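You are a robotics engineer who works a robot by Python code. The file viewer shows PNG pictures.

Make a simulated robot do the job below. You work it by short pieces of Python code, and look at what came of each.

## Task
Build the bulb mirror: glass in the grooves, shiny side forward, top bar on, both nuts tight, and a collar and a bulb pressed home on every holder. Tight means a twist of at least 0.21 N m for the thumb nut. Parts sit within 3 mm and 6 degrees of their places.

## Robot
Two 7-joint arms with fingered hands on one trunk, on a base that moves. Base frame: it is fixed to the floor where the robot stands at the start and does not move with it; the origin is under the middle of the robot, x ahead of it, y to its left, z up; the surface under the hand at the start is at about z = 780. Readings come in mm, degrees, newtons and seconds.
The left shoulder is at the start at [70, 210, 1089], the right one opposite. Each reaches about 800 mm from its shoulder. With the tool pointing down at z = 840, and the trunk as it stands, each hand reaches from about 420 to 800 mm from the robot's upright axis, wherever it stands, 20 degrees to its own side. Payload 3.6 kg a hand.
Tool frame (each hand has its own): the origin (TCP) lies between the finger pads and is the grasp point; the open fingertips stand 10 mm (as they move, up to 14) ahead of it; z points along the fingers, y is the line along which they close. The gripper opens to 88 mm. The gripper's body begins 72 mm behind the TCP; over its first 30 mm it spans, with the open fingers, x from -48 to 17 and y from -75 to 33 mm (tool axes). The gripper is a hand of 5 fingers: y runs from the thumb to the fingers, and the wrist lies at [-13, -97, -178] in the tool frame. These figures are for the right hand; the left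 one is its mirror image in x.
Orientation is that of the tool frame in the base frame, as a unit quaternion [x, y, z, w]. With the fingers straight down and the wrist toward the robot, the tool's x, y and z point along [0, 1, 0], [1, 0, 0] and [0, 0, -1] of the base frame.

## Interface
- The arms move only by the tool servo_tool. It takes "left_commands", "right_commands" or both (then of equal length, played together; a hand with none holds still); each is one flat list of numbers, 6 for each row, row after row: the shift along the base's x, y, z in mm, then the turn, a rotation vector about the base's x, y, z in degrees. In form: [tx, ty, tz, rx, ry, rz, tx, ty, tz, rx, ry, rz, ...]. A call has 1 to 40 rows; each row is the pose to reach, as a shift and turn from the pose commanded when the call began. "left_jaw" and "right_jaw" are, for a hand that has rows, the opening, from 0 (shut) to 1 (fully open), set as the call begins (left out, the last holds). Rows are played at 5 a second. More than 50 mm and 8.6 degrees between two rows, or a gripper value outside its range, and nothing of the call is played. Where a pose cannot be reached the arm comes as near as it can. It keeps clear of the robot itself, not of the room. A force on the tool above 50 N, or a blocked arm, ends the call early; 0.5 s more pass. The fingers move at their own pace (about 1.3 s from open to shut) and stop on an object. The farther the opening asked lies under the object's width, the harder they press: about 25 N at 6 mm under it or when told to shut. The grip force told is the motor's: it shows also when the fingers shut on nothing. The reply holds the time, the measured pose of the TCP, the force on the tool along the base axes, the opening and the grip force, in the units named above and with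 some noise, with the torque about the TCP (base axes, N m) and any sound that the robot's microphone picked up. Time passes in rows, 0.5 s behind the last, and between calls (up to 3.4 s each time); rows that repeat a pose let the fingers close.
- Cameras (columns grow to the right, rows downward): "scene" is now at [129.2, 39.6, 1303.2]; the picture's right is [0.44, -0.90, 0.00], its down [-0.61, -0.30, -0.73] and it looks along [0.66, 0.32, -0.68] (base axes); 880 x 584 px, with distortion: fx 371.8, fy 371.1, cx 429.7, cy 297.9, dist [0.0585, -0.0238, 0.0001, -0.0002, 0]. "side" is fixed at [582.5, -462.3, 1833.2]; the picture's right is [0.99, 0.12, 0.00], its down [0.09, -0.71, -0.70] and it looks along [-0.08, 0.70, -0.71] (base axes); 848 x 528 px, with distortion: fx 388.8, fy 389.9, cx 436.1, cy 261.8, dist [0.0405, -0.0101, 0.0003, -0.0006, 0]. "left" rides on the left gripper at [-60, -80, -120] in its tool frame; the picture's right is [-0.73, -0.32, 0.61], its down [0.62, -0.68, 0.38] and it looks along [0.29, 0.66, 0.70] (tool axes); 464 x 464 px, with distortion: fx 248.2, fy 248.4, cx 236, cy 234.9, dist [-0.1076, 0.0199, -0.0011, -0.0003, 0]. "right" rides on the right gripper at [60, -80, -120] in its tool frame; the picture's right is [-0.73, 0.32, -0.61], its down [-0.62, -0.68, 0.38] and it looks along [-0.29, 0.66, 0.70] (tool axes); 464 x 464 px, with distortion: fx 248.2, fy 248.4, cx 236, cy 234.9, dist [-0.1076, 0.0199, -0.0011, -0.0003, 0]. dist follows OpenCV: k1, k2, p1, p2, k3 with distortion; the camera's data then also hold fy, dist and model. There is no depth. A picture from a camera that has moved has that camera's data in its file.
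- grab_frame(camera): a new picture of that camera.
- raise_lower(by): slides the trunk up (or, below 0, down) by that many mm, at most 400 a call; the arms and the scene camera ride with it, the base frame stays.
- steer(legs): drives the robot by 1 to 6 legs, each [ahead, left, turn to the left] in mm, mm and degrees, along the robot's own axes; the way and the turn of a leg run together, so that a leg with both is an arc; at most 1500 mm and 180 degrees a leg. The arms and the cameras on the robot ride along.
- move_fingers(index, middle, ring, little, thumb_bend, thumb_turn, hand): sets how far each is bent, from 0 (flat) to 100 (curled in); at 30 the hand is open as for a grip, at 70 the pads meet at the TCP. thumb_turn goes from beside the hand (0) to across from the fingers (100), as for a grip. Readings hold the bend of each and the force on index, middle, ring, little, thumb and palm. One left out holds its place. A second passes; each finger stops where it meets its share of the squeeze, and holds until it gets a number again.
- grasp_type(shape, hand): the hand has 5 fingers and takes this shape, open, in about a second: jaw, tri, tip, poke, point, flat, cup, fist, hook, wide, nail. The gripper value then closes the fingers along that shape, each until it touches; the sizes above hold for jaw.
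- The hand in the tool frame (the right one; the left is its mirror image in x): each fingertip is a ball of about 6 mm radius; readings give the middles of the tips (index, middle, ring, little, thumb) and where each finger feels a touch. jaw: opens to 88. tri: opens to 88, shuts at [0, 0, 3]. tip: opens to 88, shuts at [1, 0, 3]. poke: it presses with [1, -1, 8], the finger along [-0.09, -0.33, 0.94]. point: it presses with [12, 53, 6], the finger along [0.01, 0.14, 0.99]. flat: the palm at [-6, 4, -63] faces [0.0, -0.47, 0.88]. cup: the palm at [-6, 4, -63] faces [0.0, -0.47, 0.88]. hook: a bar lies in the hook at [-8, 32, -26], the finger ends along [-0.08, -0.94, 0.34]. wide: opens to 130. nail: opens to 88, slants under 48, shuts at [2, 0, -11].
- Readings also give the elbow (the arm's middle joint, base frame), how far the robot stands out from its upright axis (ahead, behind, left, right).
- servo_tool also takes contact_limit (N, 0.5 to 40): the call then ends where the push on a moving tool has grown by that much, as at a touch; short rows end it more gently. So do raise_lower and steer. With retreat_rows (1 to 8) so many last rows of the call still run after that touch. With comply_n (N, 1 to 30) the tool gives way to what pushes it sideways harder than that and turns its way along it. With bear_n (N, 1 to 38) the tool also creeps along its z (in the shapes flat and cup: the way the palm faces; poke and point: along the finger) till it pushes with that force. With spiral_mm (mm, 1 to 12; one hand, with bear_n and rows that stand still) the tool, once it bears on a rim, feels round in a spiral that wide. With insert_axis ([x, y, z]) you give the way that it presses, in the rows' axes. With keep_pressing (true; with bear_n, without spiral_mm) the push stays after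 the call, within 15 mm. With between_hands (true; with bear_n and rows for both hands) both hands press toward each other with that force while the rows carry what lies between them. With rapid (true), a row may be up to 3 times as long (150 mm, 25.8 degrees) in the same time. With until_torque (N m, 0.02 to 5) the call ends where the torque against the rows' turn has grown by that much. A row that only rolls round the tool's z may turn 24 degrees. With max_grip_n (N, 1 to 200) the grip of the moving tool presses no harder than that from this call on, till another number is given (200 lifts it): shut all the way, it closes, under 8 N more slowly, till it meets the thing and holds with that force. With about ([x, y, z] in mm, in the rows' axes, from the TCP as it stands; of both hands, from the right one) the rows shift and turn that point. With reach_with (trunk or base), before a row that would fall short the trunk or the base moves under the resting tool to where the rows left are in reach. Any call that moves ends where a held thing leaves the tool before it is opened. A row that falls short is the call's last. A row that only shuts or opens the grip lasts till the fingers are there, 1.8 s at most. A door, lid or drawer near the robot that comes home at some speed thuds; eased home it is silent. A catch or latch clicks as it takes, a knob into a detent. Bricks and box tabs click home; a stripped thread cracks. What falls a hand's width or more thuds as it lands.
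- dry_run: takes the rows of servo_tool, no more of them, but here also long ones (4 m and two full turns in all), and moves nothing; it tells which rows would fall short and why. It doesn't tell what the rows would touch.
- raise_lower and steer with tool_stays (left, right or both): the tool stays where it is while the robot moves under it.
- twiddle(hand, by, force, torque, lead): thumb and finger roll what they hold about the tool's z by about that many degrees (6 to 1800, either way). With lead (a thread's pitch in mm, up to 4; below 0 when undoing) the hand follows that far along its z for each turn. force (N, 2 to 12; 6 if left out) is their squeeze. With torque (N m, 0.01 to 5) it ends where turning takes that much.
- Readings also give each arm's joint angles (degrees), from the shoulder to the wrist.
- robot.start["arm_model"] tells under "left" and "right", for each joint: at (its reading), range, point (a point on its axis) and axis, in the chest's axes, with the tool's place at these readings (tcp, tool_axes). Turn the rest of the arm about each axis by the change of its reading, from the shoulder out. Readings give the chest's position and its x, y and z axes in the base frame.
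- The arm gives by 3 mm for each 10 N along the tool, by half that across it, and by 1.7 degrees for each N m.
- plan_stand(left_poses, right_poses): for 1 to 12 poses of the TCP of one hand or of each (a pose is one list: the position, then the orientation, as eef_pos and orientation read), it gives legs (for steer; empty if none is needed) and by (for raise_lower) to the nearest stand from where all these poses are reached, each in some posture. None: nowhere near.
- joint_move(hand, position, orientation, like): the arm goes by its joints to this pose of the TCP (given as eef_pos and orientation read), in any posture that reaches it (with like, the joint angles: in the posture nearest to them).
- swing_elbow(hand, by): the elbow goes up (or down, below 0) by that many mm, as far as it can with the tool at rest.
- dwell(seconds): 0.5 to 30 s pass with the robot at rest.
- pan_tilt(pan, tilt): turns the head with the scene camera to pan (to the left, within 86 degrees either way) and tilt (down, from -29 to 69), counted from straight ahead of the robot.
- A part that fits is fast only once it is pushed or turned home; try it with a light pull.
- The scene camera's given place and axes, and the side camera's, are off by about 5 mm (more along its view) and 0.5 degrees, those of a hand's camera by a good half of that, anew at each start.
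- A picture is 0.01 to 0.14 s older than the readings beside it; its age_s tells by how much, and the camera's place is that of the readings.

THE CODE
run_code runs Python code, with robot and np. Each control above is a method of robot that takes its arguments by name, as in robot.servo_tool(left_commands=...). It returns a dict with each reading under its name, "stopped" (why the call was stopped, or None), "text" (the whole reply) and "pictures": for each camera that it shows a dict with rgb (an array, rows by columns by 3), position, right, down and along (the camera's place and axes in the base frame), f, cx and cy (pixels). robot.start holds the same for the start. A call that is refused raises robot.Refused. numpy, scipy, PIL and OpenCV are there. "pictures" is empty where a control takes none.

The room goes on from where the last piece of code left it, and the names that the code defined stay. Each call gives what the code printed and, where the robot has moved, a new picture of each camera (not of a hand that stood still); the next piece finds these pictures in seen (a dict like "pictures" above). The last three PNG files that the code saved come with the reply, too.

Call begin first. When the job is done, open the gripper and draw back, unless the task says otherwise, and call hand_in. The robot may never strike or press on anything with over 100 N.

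Request:
begin()

```text
The code runs in /workdir/runs/start0.
t: 0.0
left_eef_pos: [383.2, 420.1, 1189.8]
left_orientation: [0.707, 0.707, -0.001, 0.001]
left_contact_force: [-0.6, -0.9, -0.5]
left_ft_torque: [-0.01, 0.04, -0.02]
left_finger_gap: 88.0
left_gripper_force: 0.1
left_shape: jaw
left_bend: [30.0, 30.0, 30.0, 30.0, 30.0, 97.0]
left_finger forces: [0.0, 0.0, 0.1, 0.0, 0.0, 0.0]
left_fingertips: [[-4.8, 48.5, 1.9], [9.3, 50.3, 3.5], [23.3, 49.4, 0.3], [36.2, 48.1, -16.2], [0.3, -50.3, 0.7]]
left_joint angles: [25.8, 115.7, 8.5, 103.5, 113.8, -80.9, 16.1]
left_elbow: [35.4, 484.0, 1225.8]
right_eef_pos: [465.1, 86.9, 1188.9]
right_orientation: [0.707, 0.707, 0.001, 0.0]
right_contact_force: [-0.1, 0.3, -0.5]
right_ft_torque: [0.0, 0.01, -0.04]
right_finger_gap: 87.6
right_gripper_force: 0.0
right_shape: jaw
right_bend: [30.0, 30.0, 30.0, 30.0, 30.0, 97.0]
right_finger forces: [0.0, 0.0, 0.1, 0.1, 0.1, 0.0]
right_fingertips: [[5.0, 49.1, 2.2], [-9.5, 50.4, 2.7], [-23.2, 50.5, 0.2], [-35.2, 48.0, -16.4], [-0.3, -50.3, 0.9]]
right_joint angles: [143.6, 3.0, -103.6, 80.1, 108.7, -80.8, 73.8]
right_elbow: [256.4, -198.3, 1331.2]
trunk travel left (down, up): [-625.0, 315.0]
robot x, y, heading: [-3.4, -1.0, 0.2]
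stands out: [530.0, 267.0, 559.0, 269.0]
chest position: [1.7, 2.0, 1089.2]
chest axes: [[1.0, 0.0, -0.0018], [0.0, 1.0, -0.0018], [0.0018, 0.0018, 1.0]]
head pan, tilt: [25.9, 42.9]
at 0 s; pictures: scene, right, left, side
```

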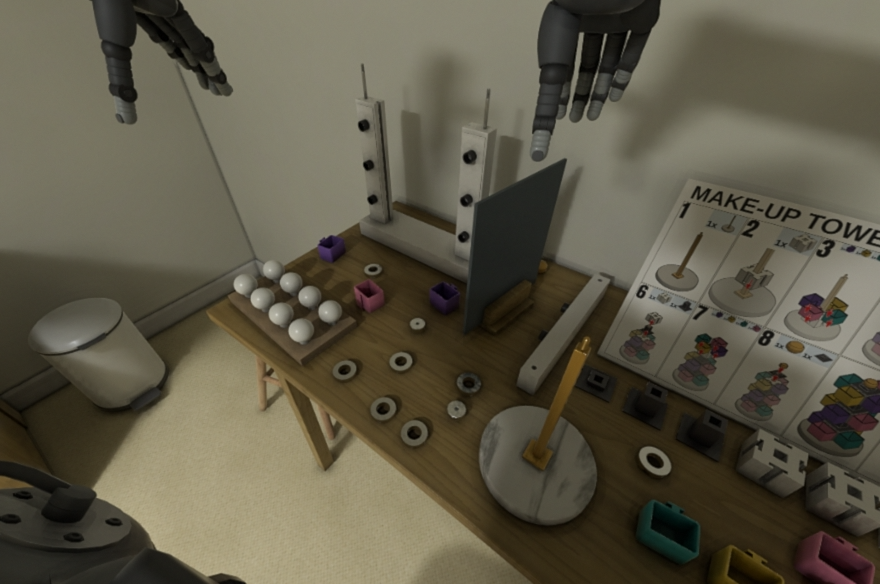

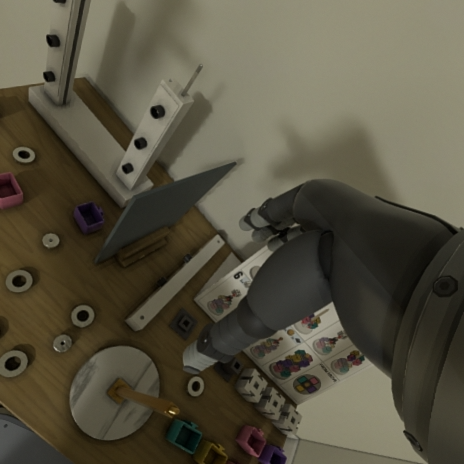

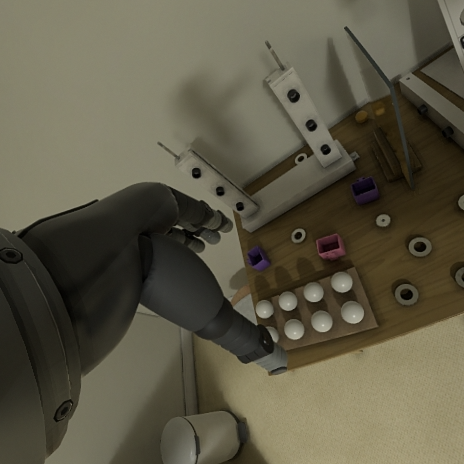

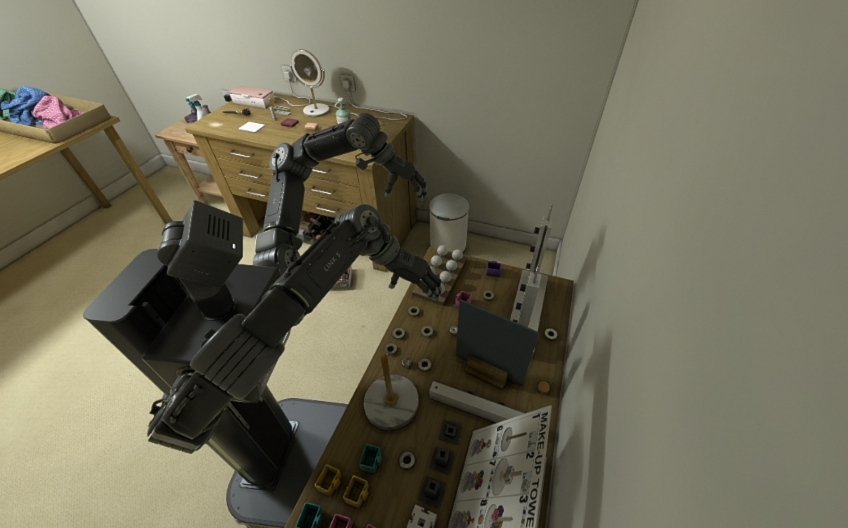

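```python
import numpy as np, cv2, os, time, json
from PIL import Image
from scipy.spatial.transform import Rotation as Rot
print(os.getcwd(), os.listdir('.'))
print(robot.start.keys())
P=robot.start['pictures']
for k,v in P.items():
    print(k,{a:(b if a!='rgb' else b.shape) for a,b in v.items()})
print(robot.start['arm_model'])
def crop(p,x0,y0,x1,y1,s=4,name='c.png',gain=1.0,grid=True):
    im=p['rgb'] if isinstance(p,dict) else p
    x0=max(0,int(x0));y0=max(0,int(y0));x1=min(im.shape[1],int(x1));y1=min(im.shape[0],int(y1))
    c=im[y0:y1,x0:x1].astype(np.float32)*gain
    c=cv2.resize(np.clip(c,0,255).astype(np.uint8),None,fx=s,fy=s,interpolation=cv2.INTER_CUBIC)
    if grid:
        st=10 if s>=5 else (20 if s>=3 else 50)
        for x in range((x0//st+1)*st,x1,st):
            X=int((x-x0+.5)*s); cv2.line(c,(X,0),(X,8),(255,255,0),1); cv2.putText(c,str(x),(X-12,20),0,.38,(255,255,0),1)
        for y in range((y0//st+1)*st,y1,st):
            Y=int((y-y0+.5)*s); cv2.line(c,(0,Y),(8,Y),(255,255,0),1); cv2.putText(c,str(y),(10,Y+4),0,.38,(255,255,0),1)
    if name: Image.fromarray(c).save(name)
    return c
crop(P['scene'],200,50,640,480,3,'a.png',1.5)
crop(P['left'],150,20,464,380,4,'b.png',1.5)
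crop(P['side'],350,190,600,480,4,'c.png',1.5)
```

```text
/workdir/runs/start0 ['now.json', '.link', '.new', '.mark', '.shown', 'printed.txt', 'pics']
dict_keys(['stopped', 'text', 't', 'left_eef_pos', 'left_orientation', 'left_contact_force', 'left_ft_torque', 'left_finger_gap', 'left_gripper_force', 'left_shape', 'left_bend', 'left_finger forces', 'left_fingertips', 'left_joint angles', 'left_elbow', 'right_eef_pos', 'right_orientation', 'right_contact_force', 'right_ft_torque', 'right_finger_gap', 'right_gripper_force', 'right_shape', 'right_bend', 'right_finger forces', 'right_fingertips', 'right_joint angles', 'right_elbow', 'trunk travel left (down, up)', 'robot x, y, heading', 'stands out', 'chest position', 'chest axes', 'head pan, tilt', 'pictures', 'arm_model'])
scene {'position': array([ 129.2,   39.6, 1303.2]), 'right': array([ 4.362e-01, -8.999e-01,  8.000e-04]), 'down': array([-0.614 , -0.2983, -0.7307]), 'along': array([ 0.6578,  0.3182, -0.6827]), 'f': 371.8, 'cx': 429.7, 'cy': 297.9, 'fy': 371.1, 'dist': array([ 0.0585, -0.0238,  0.0001, -0.0002,  0.    ]), 'model': 'radial', 'age_s': 0.03, 'rgb': (584, 880, 3)}
right {'position': array([ 386.7,  147.1, 1310.1]), 'right': array([ 0.3218, -0.7272,  0.6062]), 'down': array([-0.6827, -0.6219, -0.3836]), 'along': array([ 0.656 , -0.2905, -0.6967]), 'f': 248.2, 'cx': 236.0, 'cy': 234.9, 'fy': 248.4, 'dist': array([-0.1076,  0.0199, -0.0011, -0.0003,  0.    ]), 'model': 'radial', 'age_s': 0.049, 'rgb': (464, 464, 3)}
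left {'position': array([ 304.7,  360.4, 1310.5]), 'right': array([-0.3228, -0.7271, -0.6059]), 'down': array([-0.6804,  0.6233, -0.3853]), 'along': array([ 0.6579,  0.2878, -0.696 ]), 'f': 248.2, 'cx': 236.0, 'cy': 234.9, 'fy': 248.4, 'dist': array([-0.1076,  0.0199, -0.0011, -0.0003,  0.    ]), 'model': 'radial', 'age_s': 0.028, 'rgb': (464, 464, 3)}
side {'position': array([ 582.5, -462.3, 1833.2]), 'right': array([0.9927, 0.1206, 0.    ]), 'down': array([ 0.086 , -0.7076, -0.7014]), 'along': array([-0.0846,  0.6963, -0.7128]), 'f': 388.8, 'cx': 436.1, 'cy': 261.8, 'fy': 389.9, 'dist': array([ 0.0405, -0.0101,  0.0003, -0.0006,  0.    ]), 'model': 'radial', 'age_s': 0.118, 'rgb': (528, 848, 3)}
{'left': {'at': [25.82, 115.69, 8.54, 103.54, 113.81, -80.86, 16.06], 'range': [[-66.0, 170.0], [-23.0, 147.0], [-147.0, 147.0], [2.0, 144.0], [-164.0, 164.0], [-81.0, 81.0], [-172.0, 172.0]], 'point': [[68.1, 140.4, 0.5], [68.1, 208.4, 0.6], [50.6, 291.2, 36.7], [34.1, 482.7, 136.8], [113.8, 482.2, 193.2], [282.6, 427.8, 281.4], [315.8, 427.9, 237.6]], 'axis': [[0.0, -1.0, -0.0018], [0.8994, -0.0008, 0.4372], [0.1895, -0.9005, -0.3915], [0.5232, 0.43, -0.7358], [-0.8522, 0.2744, -0.4456], [-0.2206, -0.9605, -0.1696], [-0.6038, -0.002, 0.7971]], 'slides': [False, False, False, False, False, False, False], 'tcp': [379.9, 415.7, 103.8], 'tool_axes': [[0.0001, 1.0, 0.0026], [1.0, -0.0001, 0.0025], [0.0025, 0.0026, -1.0]]}, 'right': {'at': [143.6, 2.99, -103.61, 80.08, 108.7, -80.78, 73.79], 'range': [[-66.0, 170.0], [-23.0, 147.0], [-147.0, 147.0], [2.0, 144.0], [-164.0, 164.0], [-81.0, 81.0], [-172.0, 172.0]], 'point': [[68.1, -144.3, 0.0], [68.1, -212.2, -0.1], [122.5, -217.2, 74.0], [255.8, -200.4, 244.0], [301.3, -118.6, 271.6], [364.3, 69.0, 280.2], [397.6, 69.1, 236.4]], 'axis':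 [[0.0, -1.0, -0.0018], [0.806, 0.0011, -0.592], [0.5912, -0.0536, 0.8048], [-0.7761, 0.2339, 0.5857], [0.3182, 0.947, 0.0435], [0.7646, -0.2835, 0.5788], [0.6042, 0.0028, -0.7968]], 'slides': [False, False, False, False, False, False, False], 'tcp': [461.8, 82.3, 102.7], 'tool_axes': [[0.0019, 1.0, 0.005], [1.0, -0.0019, 0.003], [0.003, 0.005, -1.0]]}}
at 0 s; pictures: a.png, b.png, c.png
```

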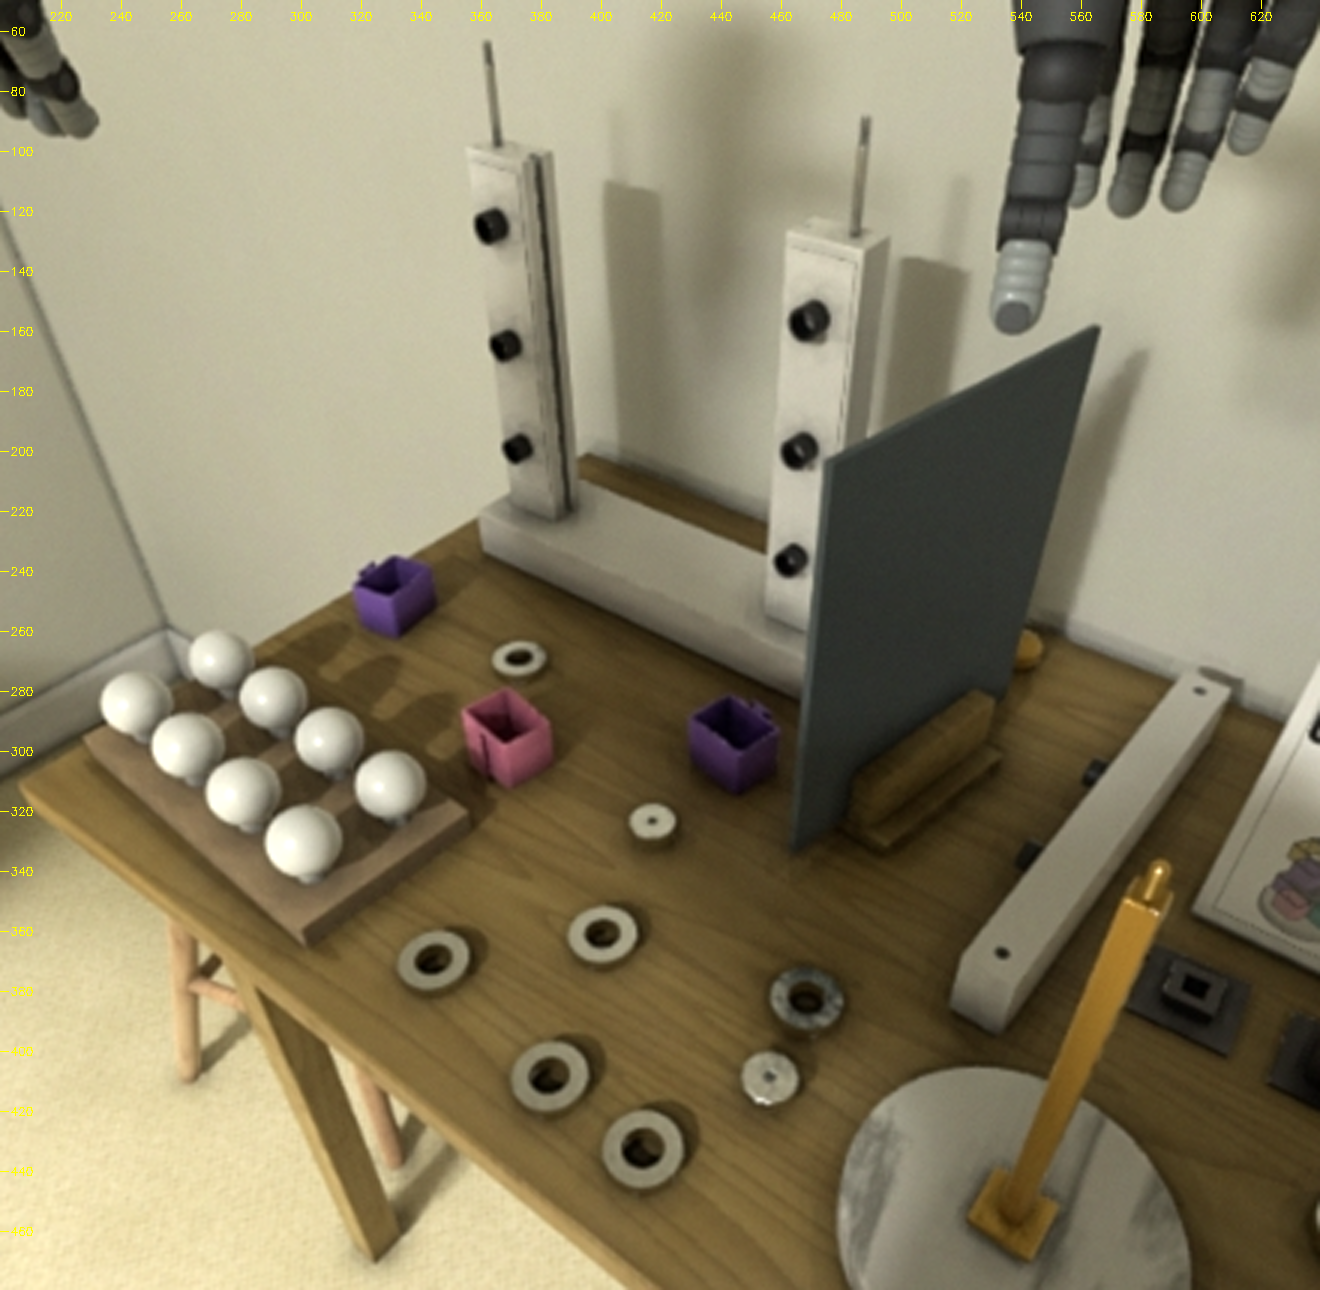

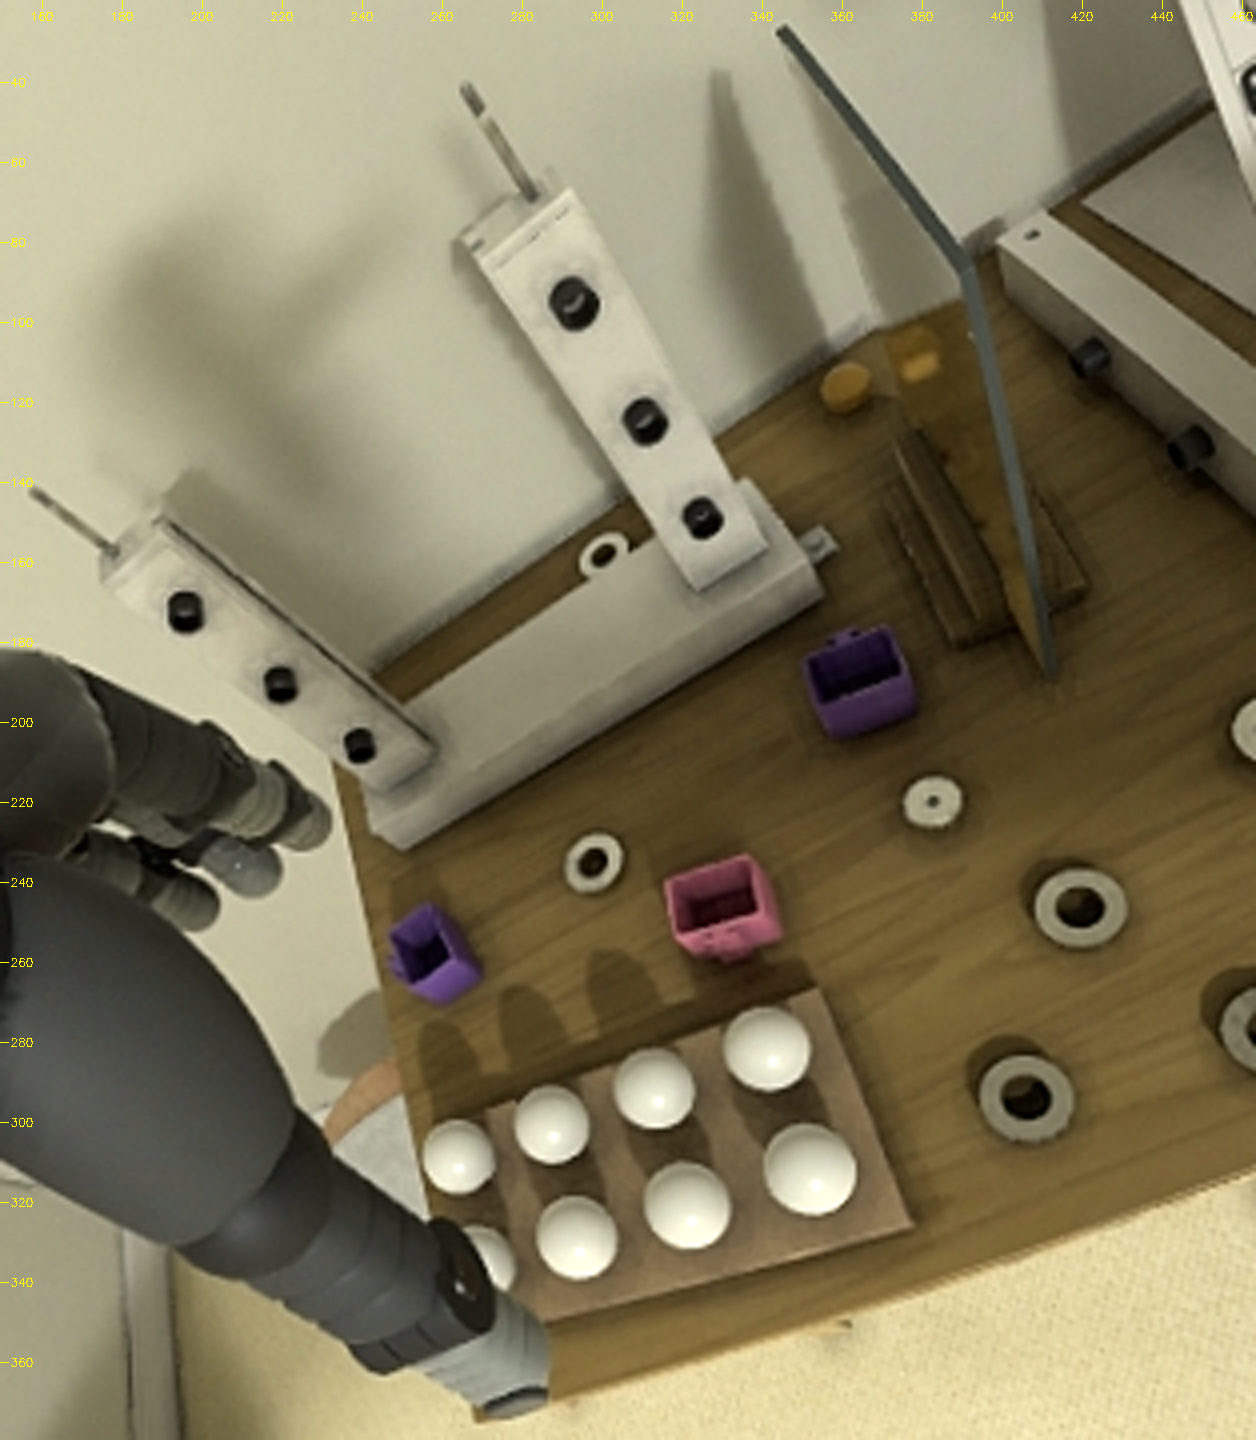

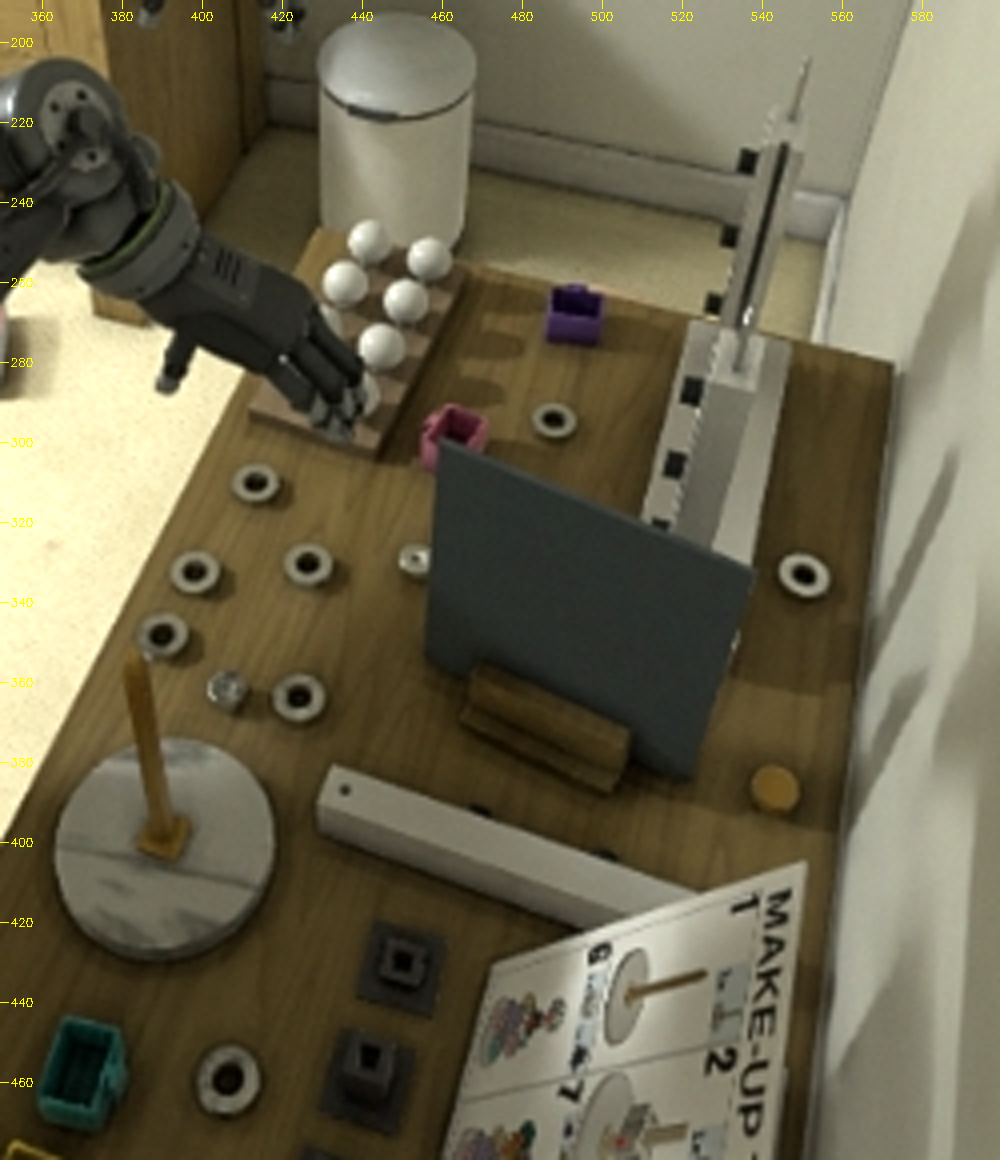

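```python
np.set_printoptions(precision=1,suppress=True,linewidth=160)
def Kof(p): return np.array([[p['f'],0,p['cx']],[0,p['fy'],p['cy']],[0,0,1.]])
def Rof(p): return np.array([p['right'],p['down'],p['along']]).T
def ray(p,u,v):
    n=cv2.undistortPointsIter(np.array([[[u,v]]],float),Kof(p),np.array(p['dist'],float),None,None,(3,50,1e-9))[0,0]
    d=Rof(p)@np.array([n[0],n[1],1.]); return np.array(p['position'],float),d/np.linalg.norm(d)
def proj(p,X):
    X=np.atleast_2d(np.array(X,float)); c=(X-p['position'])@Rof(p)
    uv,_=cv2.projectPoints(c,np.zeros(3),np.zeros(3),Kof(p),np.array(p['dist'],float)); uv=uv[:,0]
    return uv[0] if len(uv)==1 else uv
def onz(p,u,v,z):
    o,d=ray(p,u,v); return o+d*(z-o[2])/d[2]
def onplane(p,u,v,p0,n):
    o,d=ray(p,u,v); return o+d*((np.array(p0)-o)@n)/(d@n)
def tri(*obs):
    A=np.zeros((3,3));b=np.zeros(3);L=[]
    for p,u,v in obs:
        o,d=ray(p,u,v);M=np.eye(3)-np.outer(d,d);A+=M;b+=M@o;L.append((o,M))
    X=np.linalg.solve(A,b); return X,np.array([np.linalg.norm(M@(X-o)) for o,M in L])
S,L,R_,D=P['scene'],P['left'],P['right'],P['side']
def A(x,y): return (S,200+x/3-.5,50+y/3-.5)
def B(x,y): return (L,150+x/4-.5,20+y/4-.5)
def C(x,y): return (D,350+x/4-.5,190+y/4-.5)
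pts={'studL top':[A(487,43),B(33,490),C(806,60)],'studR top':[A(866,118),B(465,87),C(748,312)],
'studL bot':[A(497,146),B(113,552),C(792,120)],'studR bot':[A(856,235),B(533,196),C(738,368)],
'hL1':[A(485,229),B(182,614),C(739,160)],'hL2':[A(500,348),B(279,688)],'hL3':[A(512,451),B(358,749)],
'hR1':[A(805,324),B(576,308)],'hR2':[A(795,455),B(647,426)],'hR3':[A(786,564),B(704,521)],
'glass near top':[A(829,460),B(966,266),C(441,442)],'glass far top':[A(1098,326),B(781,30),C(753,568)],'glass near bot':[A(795,853),B(1049,672),C(427,658)],
'c1':[A(434,959),B(1026,1098),C(256,482)],'c2':[A(603,933),B(1080,907),C(309,564)],'c6':[A(519,657),B(594,862),C(553,419)],
'c3':[A(550,1075),C(196,571)],'c4':[A(643,1148),C(162,635)],'c5':[A(807,997),C(299,697)],'c7':[B(603,555),C(804,575)],'c8':[(S,655,460),C(228,1078)],
'n1':[A(652,821),B(933,801),C(416,560)],'n2':[A(769,1077),C(226,688)],
'barhole near':[A(1002,953),C(345,790)],'barhole far':[A(1200,691),B(1032,235)],
'b1':[A(303,842),B(810,1168)],'b2':[A(390,785),B(767,1048)],'b7':[A(221,659),B(459,1156),C(429,259)],
'tower top':[A(1160,865),C(135,650)],
'base FL bot':[A(482,553),B(402,850)],'tray corner':[A(305,930),B(913,1225)],
}
for k,o in pts.items(): print(k,*tri(*o))
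print(onz(*C(893,363),780),onz(*A(20,790),780),onz(*C(0,840),780),onz(*C(806,1150),780))
```

```text
studL top [ 804.6  500.4 1137.4] [6.5 1.4 6.1]
studR top [ 750.1  236.7 1138.1] [4.9 2.2 6.8]
studL bot [ 806.3  501.4 1081. ] [6.9 2.8 6.6]
studR bot [ 753.   236.9 1082. ] [3.7 0.9 4. ]
hL1 [ 773.9  496.2 1041.6] [6.2 3.7 6.1]
hL2 [761.5 492.1 971.3] [2.9 2.9]
hL3 [763.3 493.1 892.1] [3.7 3.7]
hR1 [ 721.6  254.3 1044.6] [0.8 0.8]
hR2 [722.  254.  964.6] [1.9 1.9]
hR3 [720.5 253.6 887. ] [2.9 2.9]
glass near top [ 567.4  178.  1051.9] [4.4 2.3 4.9]
glass far top [ 760.6  101.7 1053. ] [1.8 1.5 3.2]
glass near bot [568.  176.3 790.1] [4.3 4.3 2.3]
c1 [408.8 328.1 786.8] [5.6 3.7 2.3]
c2 [465.  252.  787.2] [5.1 3.5 2.3]
c6 [655.6 427.2 789.8] [6.3 3.4 4.1]
c3 [375.5 239.1 778.2] [1.1 1.1]
c4 [360.7 176.8 779.5] [0.9 0.9]
c5 [474.8 134.9 783.3] [1.4 1.4]
c7 [860.1 288.7 788.7] [2.5 2.5]
c8 [ 468.  -136.3  789.5] [0.9 0.9]
n1 [550.9 264.3 791.8] [5.5 3.7 3.3]
n2 [419.5 134.3 785.9] [1.4 1.4]
barhole near [520.4  46.5 821. ] [1.1 1.1]
barhole far [781.4 -15.4 828.1] [1.7 1.7]
b1 [422.8 421.  829.3] [5.1 5.1]
b2 [480.2 404.9 830.2] [4.5 4.5]
b7 [532.4 579.8 822.2] [7.9 4.2 4.6]
tower top [ 401.     8.5 1036.4] [0. 0.]
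base FL bot [760.8 532.3 792.8] [4.8 4.8]
tray corner [386.8 400.  800.5] [3. 3.]
[959.3 533.5 780. ] [405.4 655.3 780. ] [281.6   0.8 780. ] [ 824.8 -129.   780. ]
at 0 s; pictures: none, as the robot has not moved
```

```python
LOG=[]
def keep(r):
    global ST
    ST=r; return r
ST=robot.start
views={}
for nm,(pa,ti) in {'dn0':(0,69),'dnL':(55,60),'R':(-30,42)}.items():
    r=keep(robot.pan_tilt(pan=pa,tilt=ti)); views[nm]=r['pictures']['scene']
    crop(views[nm],0,0,880,584,1.6,nm+'.png',1.4)
print(r['text'])
```

```text
Traceback (most recent call last):
  File "code3", line 9, in <module>
    r=keep(robot.pan_tilt(pan=pa,tilt=ti)); views[nm]=r['pictures']['scene']
                                                      ~~~~~~~~~~~~~^^^^^^^^^
KeyError: 'scene'
at 1 s; pictures: scene, side
```

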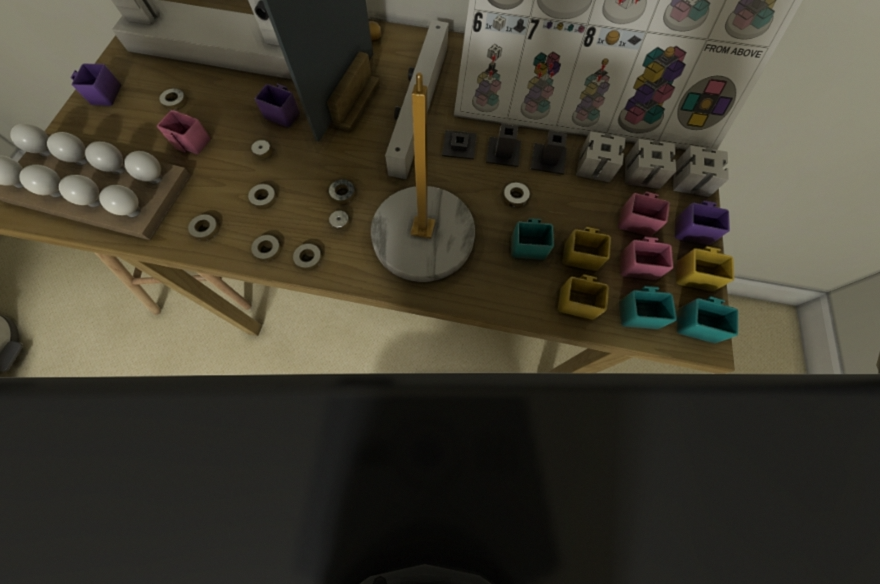

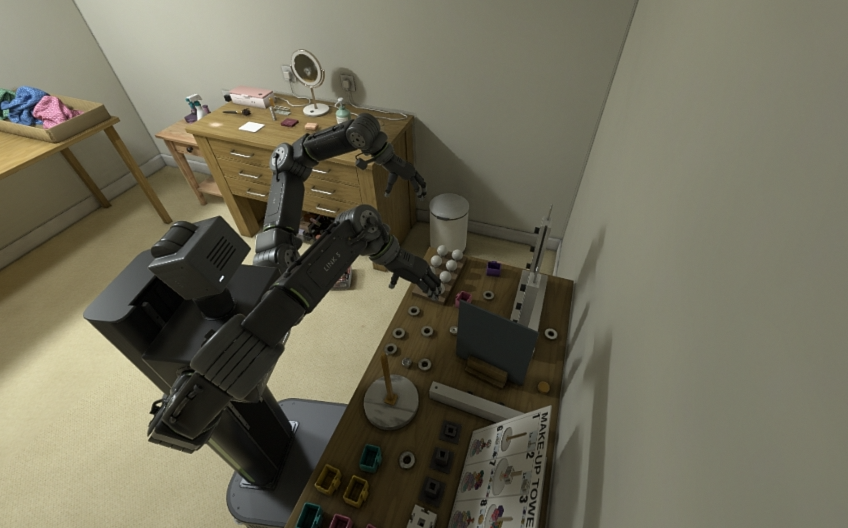

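```python
r=robot.grab_frame(camera='scene'); print(r.keys(), r['text'])
def grab(c):
    r=robot.grab_frame(camera=c); return r['pictures'][c]
def grabn(c,n=4):
    ps=[grab(c) for _ in range(n)]
    p=dict(ps[-1]); p['rgb']=np.clip(np.mean([q['rgb'].astype(np.float32) for q in ps],0)+.5,0,255).astype(np.uint8)
    for k in ('position','right','down','along'): p[k]=np.mean([q[k] for q in ps],0)
    p['cam']=c
    return p
t0=time.time(); views['dn0']=grabn('scene'); print(time.time()-t0)
S0=views['dn0']; print({k:v for k,v in S0.items() if k!='rgb'})
print('leg L foot',onz(S0,255,335,0),'stool',onz(S0,157,312,0),onz(S0,248,310,0))
print('table',onz(S0,0,232,780),onz(S0,733,372,780),onz(S0,400,312,780))
sd=grabn('side')
crop(sd,60,180,400,528,3.5,'a.png',1.8)
for uv in [(285,400),(345,405),(228,490),(240,520),(262,415)]: print(uv,onz(sd,*uv,200),onz(sd,*uv,300))
```

```text
dict_keys(['stopped', 'text', 'taken', 'pictures']) taken
6.527312278747559
{'position': array([ 109.4,    2.3, 1270.6]), 'right': array([ 0., -1.,  0.]), 'down': array([-0.9, -0. , -0.4]), 'along': array([ 0.4, -0. , -0.9]), 'f': 371.8, 'cx': 429.7, 'cy': 297.9, 'fy': 371.1, 'dist': array([ 0.1, -0. ,  0. , -0. ,  0. ]), 'model': 'radial', 'age_s': 0.034, 'cam': 'scene'}
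leg L foot [461.5 608.9   0. ] stool [546.6 960.9   0. ] [553.9 649.2  -0. ]
table [401.8 628.4 780. ] [ 197.8 -387.3  780. ] [278.1  42.9 780. ]
(285, 400) [-160.2  222.4  200. ] [-114.7  180.5  300. ]
(345, 405) [103.6 229.9 200. ] [132.9 187.5 300. ]
(228, 490) [-230.9 -128.3  200. ] [-181.1 -148.7  300. ]
(240, 520) [-142.5 -211.5  200. ] [ -98.1 -226.9  300. ]
(262, 415) [-229.7  149.4  200. ] [-179.9  112.   300. ]
at 1 s; pictures: a.png
```

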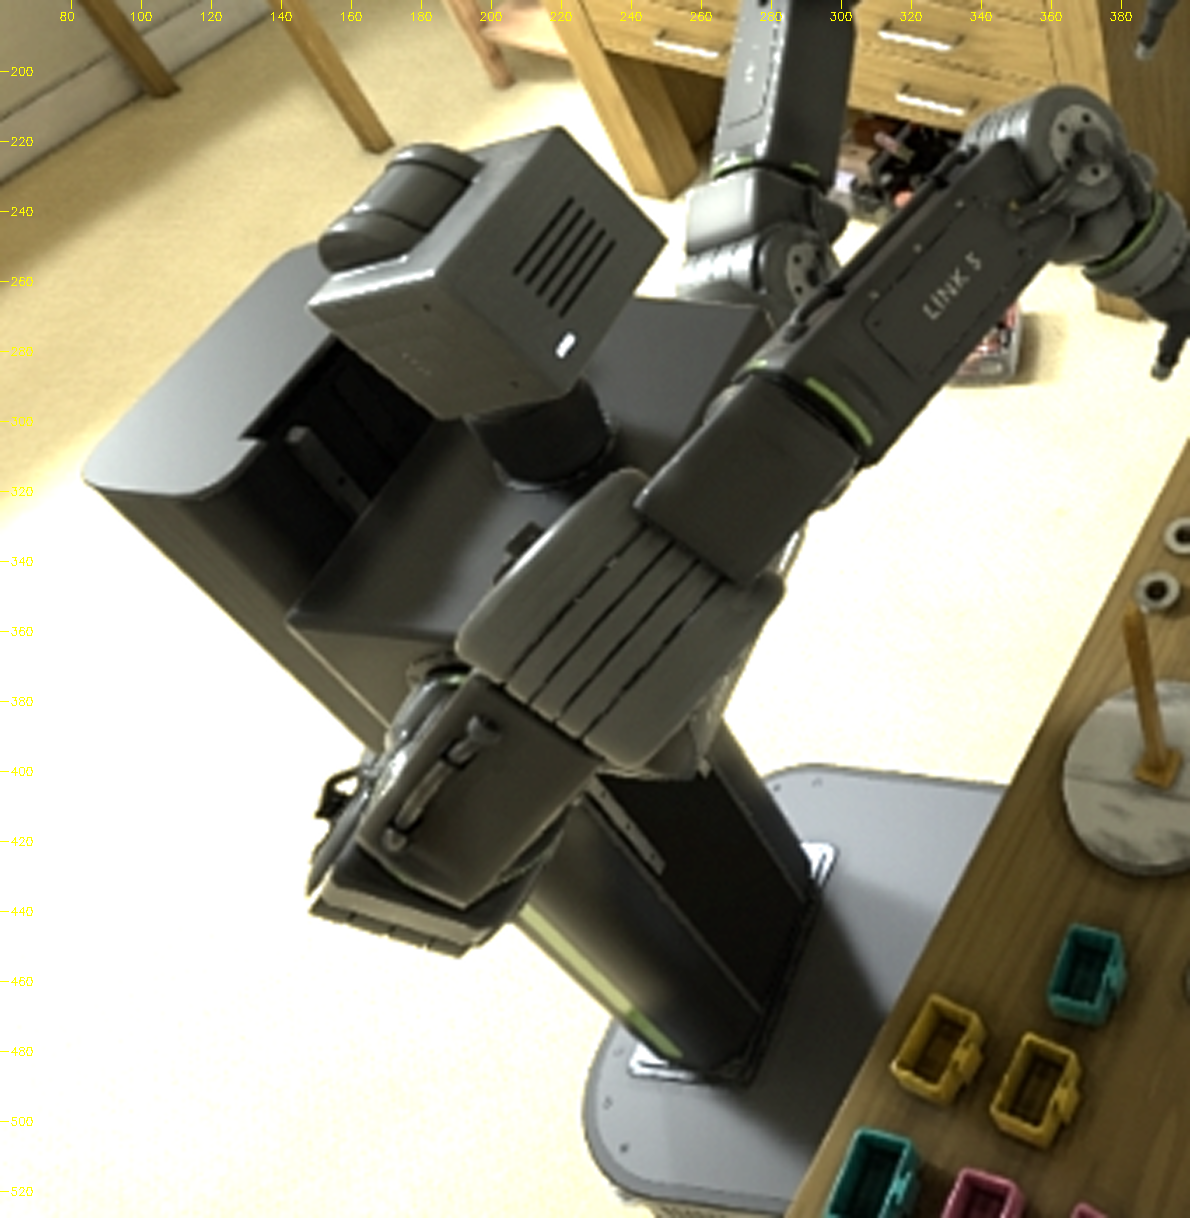

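```python
from scipy.optimize import least_squares
AM=robot.start['arm_model']
def rv(v): return Rot.from_rotvec(np.radians(v)).as_matrix()
def Rz(a): return rv([0,0,a])
def unit(v): v=np.array(v,float); return v/np.linalg.norm(v)
def rodr(a,t):
    K=np.array([[0,-a[2],a[1]],[a[2],0,-a[0]],[-a[1],a[0],0]]); return np.eye(3)+np.sin(t)*K+(1-np.cos(t))*K@K
ARM={h:dict(at=np.array(m['at']),rng=np.array(m['range']),pt=np.array(m['point']),ax=np.array([unit(a) for a in m['axis']]),tcp=np.array(m['tcp']),R=Rot.from_matrix(np.array(m['tool_axes']).T).as_matrix()) for h,m in AM.items()}
def fk(h,q,chest=None,jac=False):
    m=ARM[h];R=np.eye(3);t=np.zeros(3)
    if chest is not None: t,R=chest[0].copy(),chest[1].copy()
    pts=[];axs=[]
    for i in range(7):
        pts.append(R@m['pt'][i]+t);axs.append(R@m['ax'][i])
        Ri=rodr(m['ax'][i],np.radians(q[i]-m['at'][i])); t=t+R@(m['pt'][i]-Ri@m['pt'][i]); R=R@Ri
    p=R@m['tcp']+t;Rt=R@m['R'];pts=np.array(pts);axs=np.array(axs)
    if jac: return p,Rt,pts,np.vstack([np.cross(axs,p-pts).T,axs.T])
    return p,Rt,pts
def chest_of(r): return np.array(r['chest position'],float),Rot.from_matrix(np.array(r['chest axes']).T).as_matrix()
def chest_at(x,y,hd,z): return np.array([x,y,z],float),Rz(hd)
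def pose(h,r=None):
    r=r or ST; return np.array(r[h+'_eef_pos'],float),Rot.from_quat(r[h+'_orientation']).as_matrix()
def margin(h,q):
    g=ARM[h]['rng']; return np.minimum(q-g[:,0],g[:,1]-q)
def ik(h,p,R,chest,q0,it=60,center=0.3):
    q=np.array(q0,float);g=ARM[h]['rng'];mid=g.mean(1);hw=(g[:,1]-g[:,0])/2;W=np.array([1,1,1,200,200,200.])
    for k in range(it):
        pp,RR,pts,J=fk(h,q,chest,True)
        e=np.r_[p-pp,Rot.from_matrix(R@RR.T).as_rotvec()]*W;J=J*W[:,None]
        Jp=J.T@np.linalg.inv(J@J.T+25*np.eye(6)); dq=Jp@e
        if k<it-10:
            x=(q-mid)/hw; dq+=(np.eye(7)-np.linalg.pinv(J)@J)@(-center*x**5/hw*100)
        n=np.abs(dq).max()
        if n>.35: dq*=.35/n
        q=np.clip(q+np.degrees(dq),g[:,0],g[:,1])
    pp,RR,pts=fk(h,q,chest)
    err=np.linalg.norm(p-pp)+3*np.degrees(Rot.from_matrix(R@RR.T).magnitude())
    return q,err,pts
rng=np.random.default_rng(0)
def iks(h,p,R,chest,n=12,show=3):
    out=[];g=ARM[h]['rng']
    for i in range(n):
        q0=g[:,0]+(g[:,1]-g[:,0])*(.15+.7*rng.random(7))
        q,e,pts=ik(h,np.array(p,float),R,chest,q0)
        if e<2 and not any(np.abs(q-o[1]).max()<25 for o in out): out.append((margin(h,q).min(),q,pts))
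    out.sort(key=lambda o:-o[0])
    for m,q,pts in out[:show]: print('   m%.0f'%m,q.round(0),'elb',pts[3].round(0),'wr',pts[5].round(0))
    if not out and show: print('   none')
    return out
def Ryz(y,z):
    z=unit(z);y=np.array(y,float);y=unit(y-z*(y@z));return np.array([np.cross(y,z),y,z]).T
def hd(a): return np.array([np.cos(np.radians(a)),np.sin(np.radians(a)),0])
UP=np.array([0,0,1.])
def Rdown(a): return Ryz(hd(a),-UP)
for h in ('left','right'): print(fk(h,ST[h+'_joint angles'],chest_of(ST))[0],ST[h+'_eef_pos'])
for st in [(121,417,-11,1390),(121,417,-11,1250),(70,200,-11,1390),(70,400,-40,1390)]:
    ch=chest_at(*st);print(st)
    print(' glass pick L');iks('left',[664,140,1035],Rdown(-111.6),ch)
    print(' glass high L');iks('left',[778,369,1350],Rdown(-11.4),ch)
    print(' glass low L');iks('left',[778,369,1060],Rdown(-11.4),ch)
```

```text
[ 381.8  417.6 1191.3] [383.1, 419.6, 1189.9]
[ 463.5   84.1 1191.1] [465.0, 86.4, 1189.2]
(121, 417, -11, 1390)
 glass pick L
   none
 glass high L
   m13 [ 113.   21. -104.   71.   84.  -68.   53.] elb [ 513.  636. 1503.] wr [ 686.  400. 1528.]
 glass low L
   m25 [ 74.  21. -93.  69.  45. -56.  63.] elb [ 523.  634. 1308.] wr [ 686.  400. 1238.]
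   m11 [ 50.  12. -47.  69.  19. -70.  38.] elb [ 477.  603. 1209.] wr [ 686.  400. 1238.]
(121, 417, -11, 1250)
 glass pick L
   none
 glass high L
   m7 [ 129.    8. -116.   45.  -70.   74. -147.] elb [ 473.  579. 1435.] wr [ 686.  400. 1528.]
   m7 [ 128.    9. -113.   45.  108.  -74.   34.] elb [ 475.  580. 1432.] wr [ 686.  400. 1528.]
 glass low L
   m20 [  96.   23. -102.   77.   65.  -61.   63.] elb [ 532.  647. 1276.] wr [ 686.  400. 1238.]
(70, 200, -11, 1390)
 glass pick L
   m15 [  75.   11. -100.   35.  -49.   66.   90.] elb [ 472.  365. 1307.] wr [ 711.  225. 1213.]
   m11 [ 71.  11. -85.  35. 117. -70. -88.] elb [ 468.  367. 1293.] wr [ 711.  225. 1213.]
   m5 [ 85. -18. 137.  35.  85.  76.  57.] elb [ 452.  261. 1343.] wr [ 711.  225. 1213.]
 glass high L
   m17 [ 115.   44. -107.   68.  -89.   63. -155.] elb [ 431.  538. 1484.] wr [ 686.  400. 1528.]
   m17 [ 113.   44. -104.   68.   90.  -64.   25.] elb [ 432.  539. 1479.] wr [ 686.  400. 1528.]
   m5 [121. -18. 118.  69. -96. -60. -51.] elb [ 423.  272. 1532.] wr [ 686.  400. 1528.]
 glass low L
   m37 [ 69.  44. -82.  67.  59. -44.  33.] elb [ 436.  536. 1307.] wr [ 686.  400. 1238.]
   m30 [  79.   43. -101.   67. -113.   37. -142.] elb [ 445.  533. 1339.] wr [ 686.  400. 1238.]
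   m27 [ 54.  39. -55.  67.  48. -54.  23.] elb [ 421.  524. 1258.] wr [ 686.  400. 1238.]
(70, 400, -40, 1390)
 glass pick L
   m26 [ 70.  31. -86.  49. -63.  55. 111.] elb [ 542.  449. 1297.] wr [ 711.  225. 1213.]
   m22 [ 65.  30. -75.  49. 107. -59. -67.] elb [ 537.  450. 1282.] wr [ 711.  225. 1213.]
   m11 [ 88. -10. 135.  49.  97.  70.  60.] elb [ 469.  295. 1361.] wr [ 711.  225. 1213.]
 glass high L
   m20 [-28. 127.  25.  90.  93. -57.  54.] elb [ 497.  623. 1550.] wr [ 686.  400. 1528.]
   m8 [ 128.  -15.  117.   90. -102.  -49.  -45.] elb [ 408.  316. 1569.] wr [ 686.  400. 1528.]
   m6 [ 129.   65. -118.   90. -103.   75. -128.] elb [ 525.  640. 1476.] wr [ 686.  400. 1528.]
 glass low L
   m28 [  66.   66.  -86.   88. -135.   53. -111.] elb [ 535.  633. 1333.] wr [ 686.  400. 1238.]
   m22 [ 48.  64. -61.  88.  41. -59.  62.] elb [ 524.  637. 1297.] wr [ 686.  400. 1238.]
   m7 [ 40.  -9.  49.  88. -22. -74. -23.] elb [ 404.  361. 1169.] wr [ 686.  400. 1238.]
at 1 s; pictures: none, as the robot has not moved
```

```python
def brief(r,hs=('left','right')):
    s='t=%.0f stop=%s'%(r.get('t',0),r.get('stopped'))
    for h in hs:
        if h+'_eef_pos' in r:
            p,R=pose(h,r); s+='\n %s p=%s y=%s z=%s F=%s T=%s gap=%.1f gf=%.1f ff=%s\n    q=%s elb=%s'%(h[0].upper(),p,np.round(R[:,1],3).tolist(),np.round(R[:,2],3).tolist(),r[h+'_contact_force'],r[h+'_ft_torque'],r[h+'_finger_gap'],r[h+'_gripper_force'],r[h+'_finger forces'],np.round(r[h+'_joint angles']).astype(int).tolist(),np.round(r[h+'_elbow']).astype(int).tolist())
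    print(s)
def keep(r):
    global ST
    ST={**ST,**r}; LOG.append({k:v for k,v in r.items() if k!='pictures'})
    for ln in r['text'].split('\n'):
        k=ln.split(':')[0]
        if k not in robot.start and not ln.startswith('at '): print('  >>',ln)
    return r
r=keep(robot.raise_lower(by=220)); brief(r)
r=keep(robot.steer(legs=[[85,250,0],[0,0,-20]])); brief(r); print(r['robot x, y, heading'],r['chest position'],r['chest axes'])
r=keep(robot.pan_tilt(pan=20,tilt=48))
```

```text
t=5 stop=None
 L p=[ 383.8  420.  1409.1] y=[1.0, 0.0, 0.0] z=[0.0, -0.003, -1.0] F=[-0.1, -0.3, -0.3] T=[-0.02, 0.03, -0.01] gap=88.0 gf=0.0 ff=[0.0, 0.0, 0.0, 0.0, 0.1, 0.1]
    q=[26, 116, 9, 103, 114, -81, 16] elb=[40, 481, 1446]
 R p=[ 466.1   87.3 1409.3] y=[1.0, 0.0, 0.0] z=[0.0, 0.0, -1.0] F=[0.0, -0.5, -0.1] T=[-0.04, 0.01, -0.01] gap=87.6 gf=0.1 ff=[0.0, 0.0, 0.0, 0.0, 0.1, 0.1]
    q=[144, 3, -104, 80, 109, -81, 74] elb=[259, -199, 1550]
t=8 stop=None
 L p=[ 591.2  512.  1410. ] y=[0.94, -0.341, -0.001] z=[-0.002, -0.004, -1.0] F=[0.0, -0.6, 1.3] T=[-0.03, 0.01, 0.05] gap=88.0 gf=0.0 ff=[0.1, 0.0, 0.1, 0.0, 0.1, 0.0]
    q=[26, 116, 9, 103, 114, -81, 16] elb=[286, 693, 1444]
 R p=[ 552.7  169.8 1409.4] y=[0.938, -0.345, -0.001] z=[-0.002, -0.001, -1.0] F=[-0.2, -0.3, 0.0] T=[0.01, 0.0, 0.0] gap=87.6 gf=0.1 ff=[0.0, 0.1, 0.1, 0.0, 0.0, 0.0]
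    q=[144, 3, -103, 80, 109, -81, 73] elb=[259, -27, 1551]
[82.9, 245.8, -20.1] [88.3, 250.3, 1307.2] [[0.9391, -0.3435, -0.0014], [0.3435, 0.9391, -0.0031], [0.0024, 0.0024, 1.0]]
at 9 s; pictures: scene, right, left, side
```

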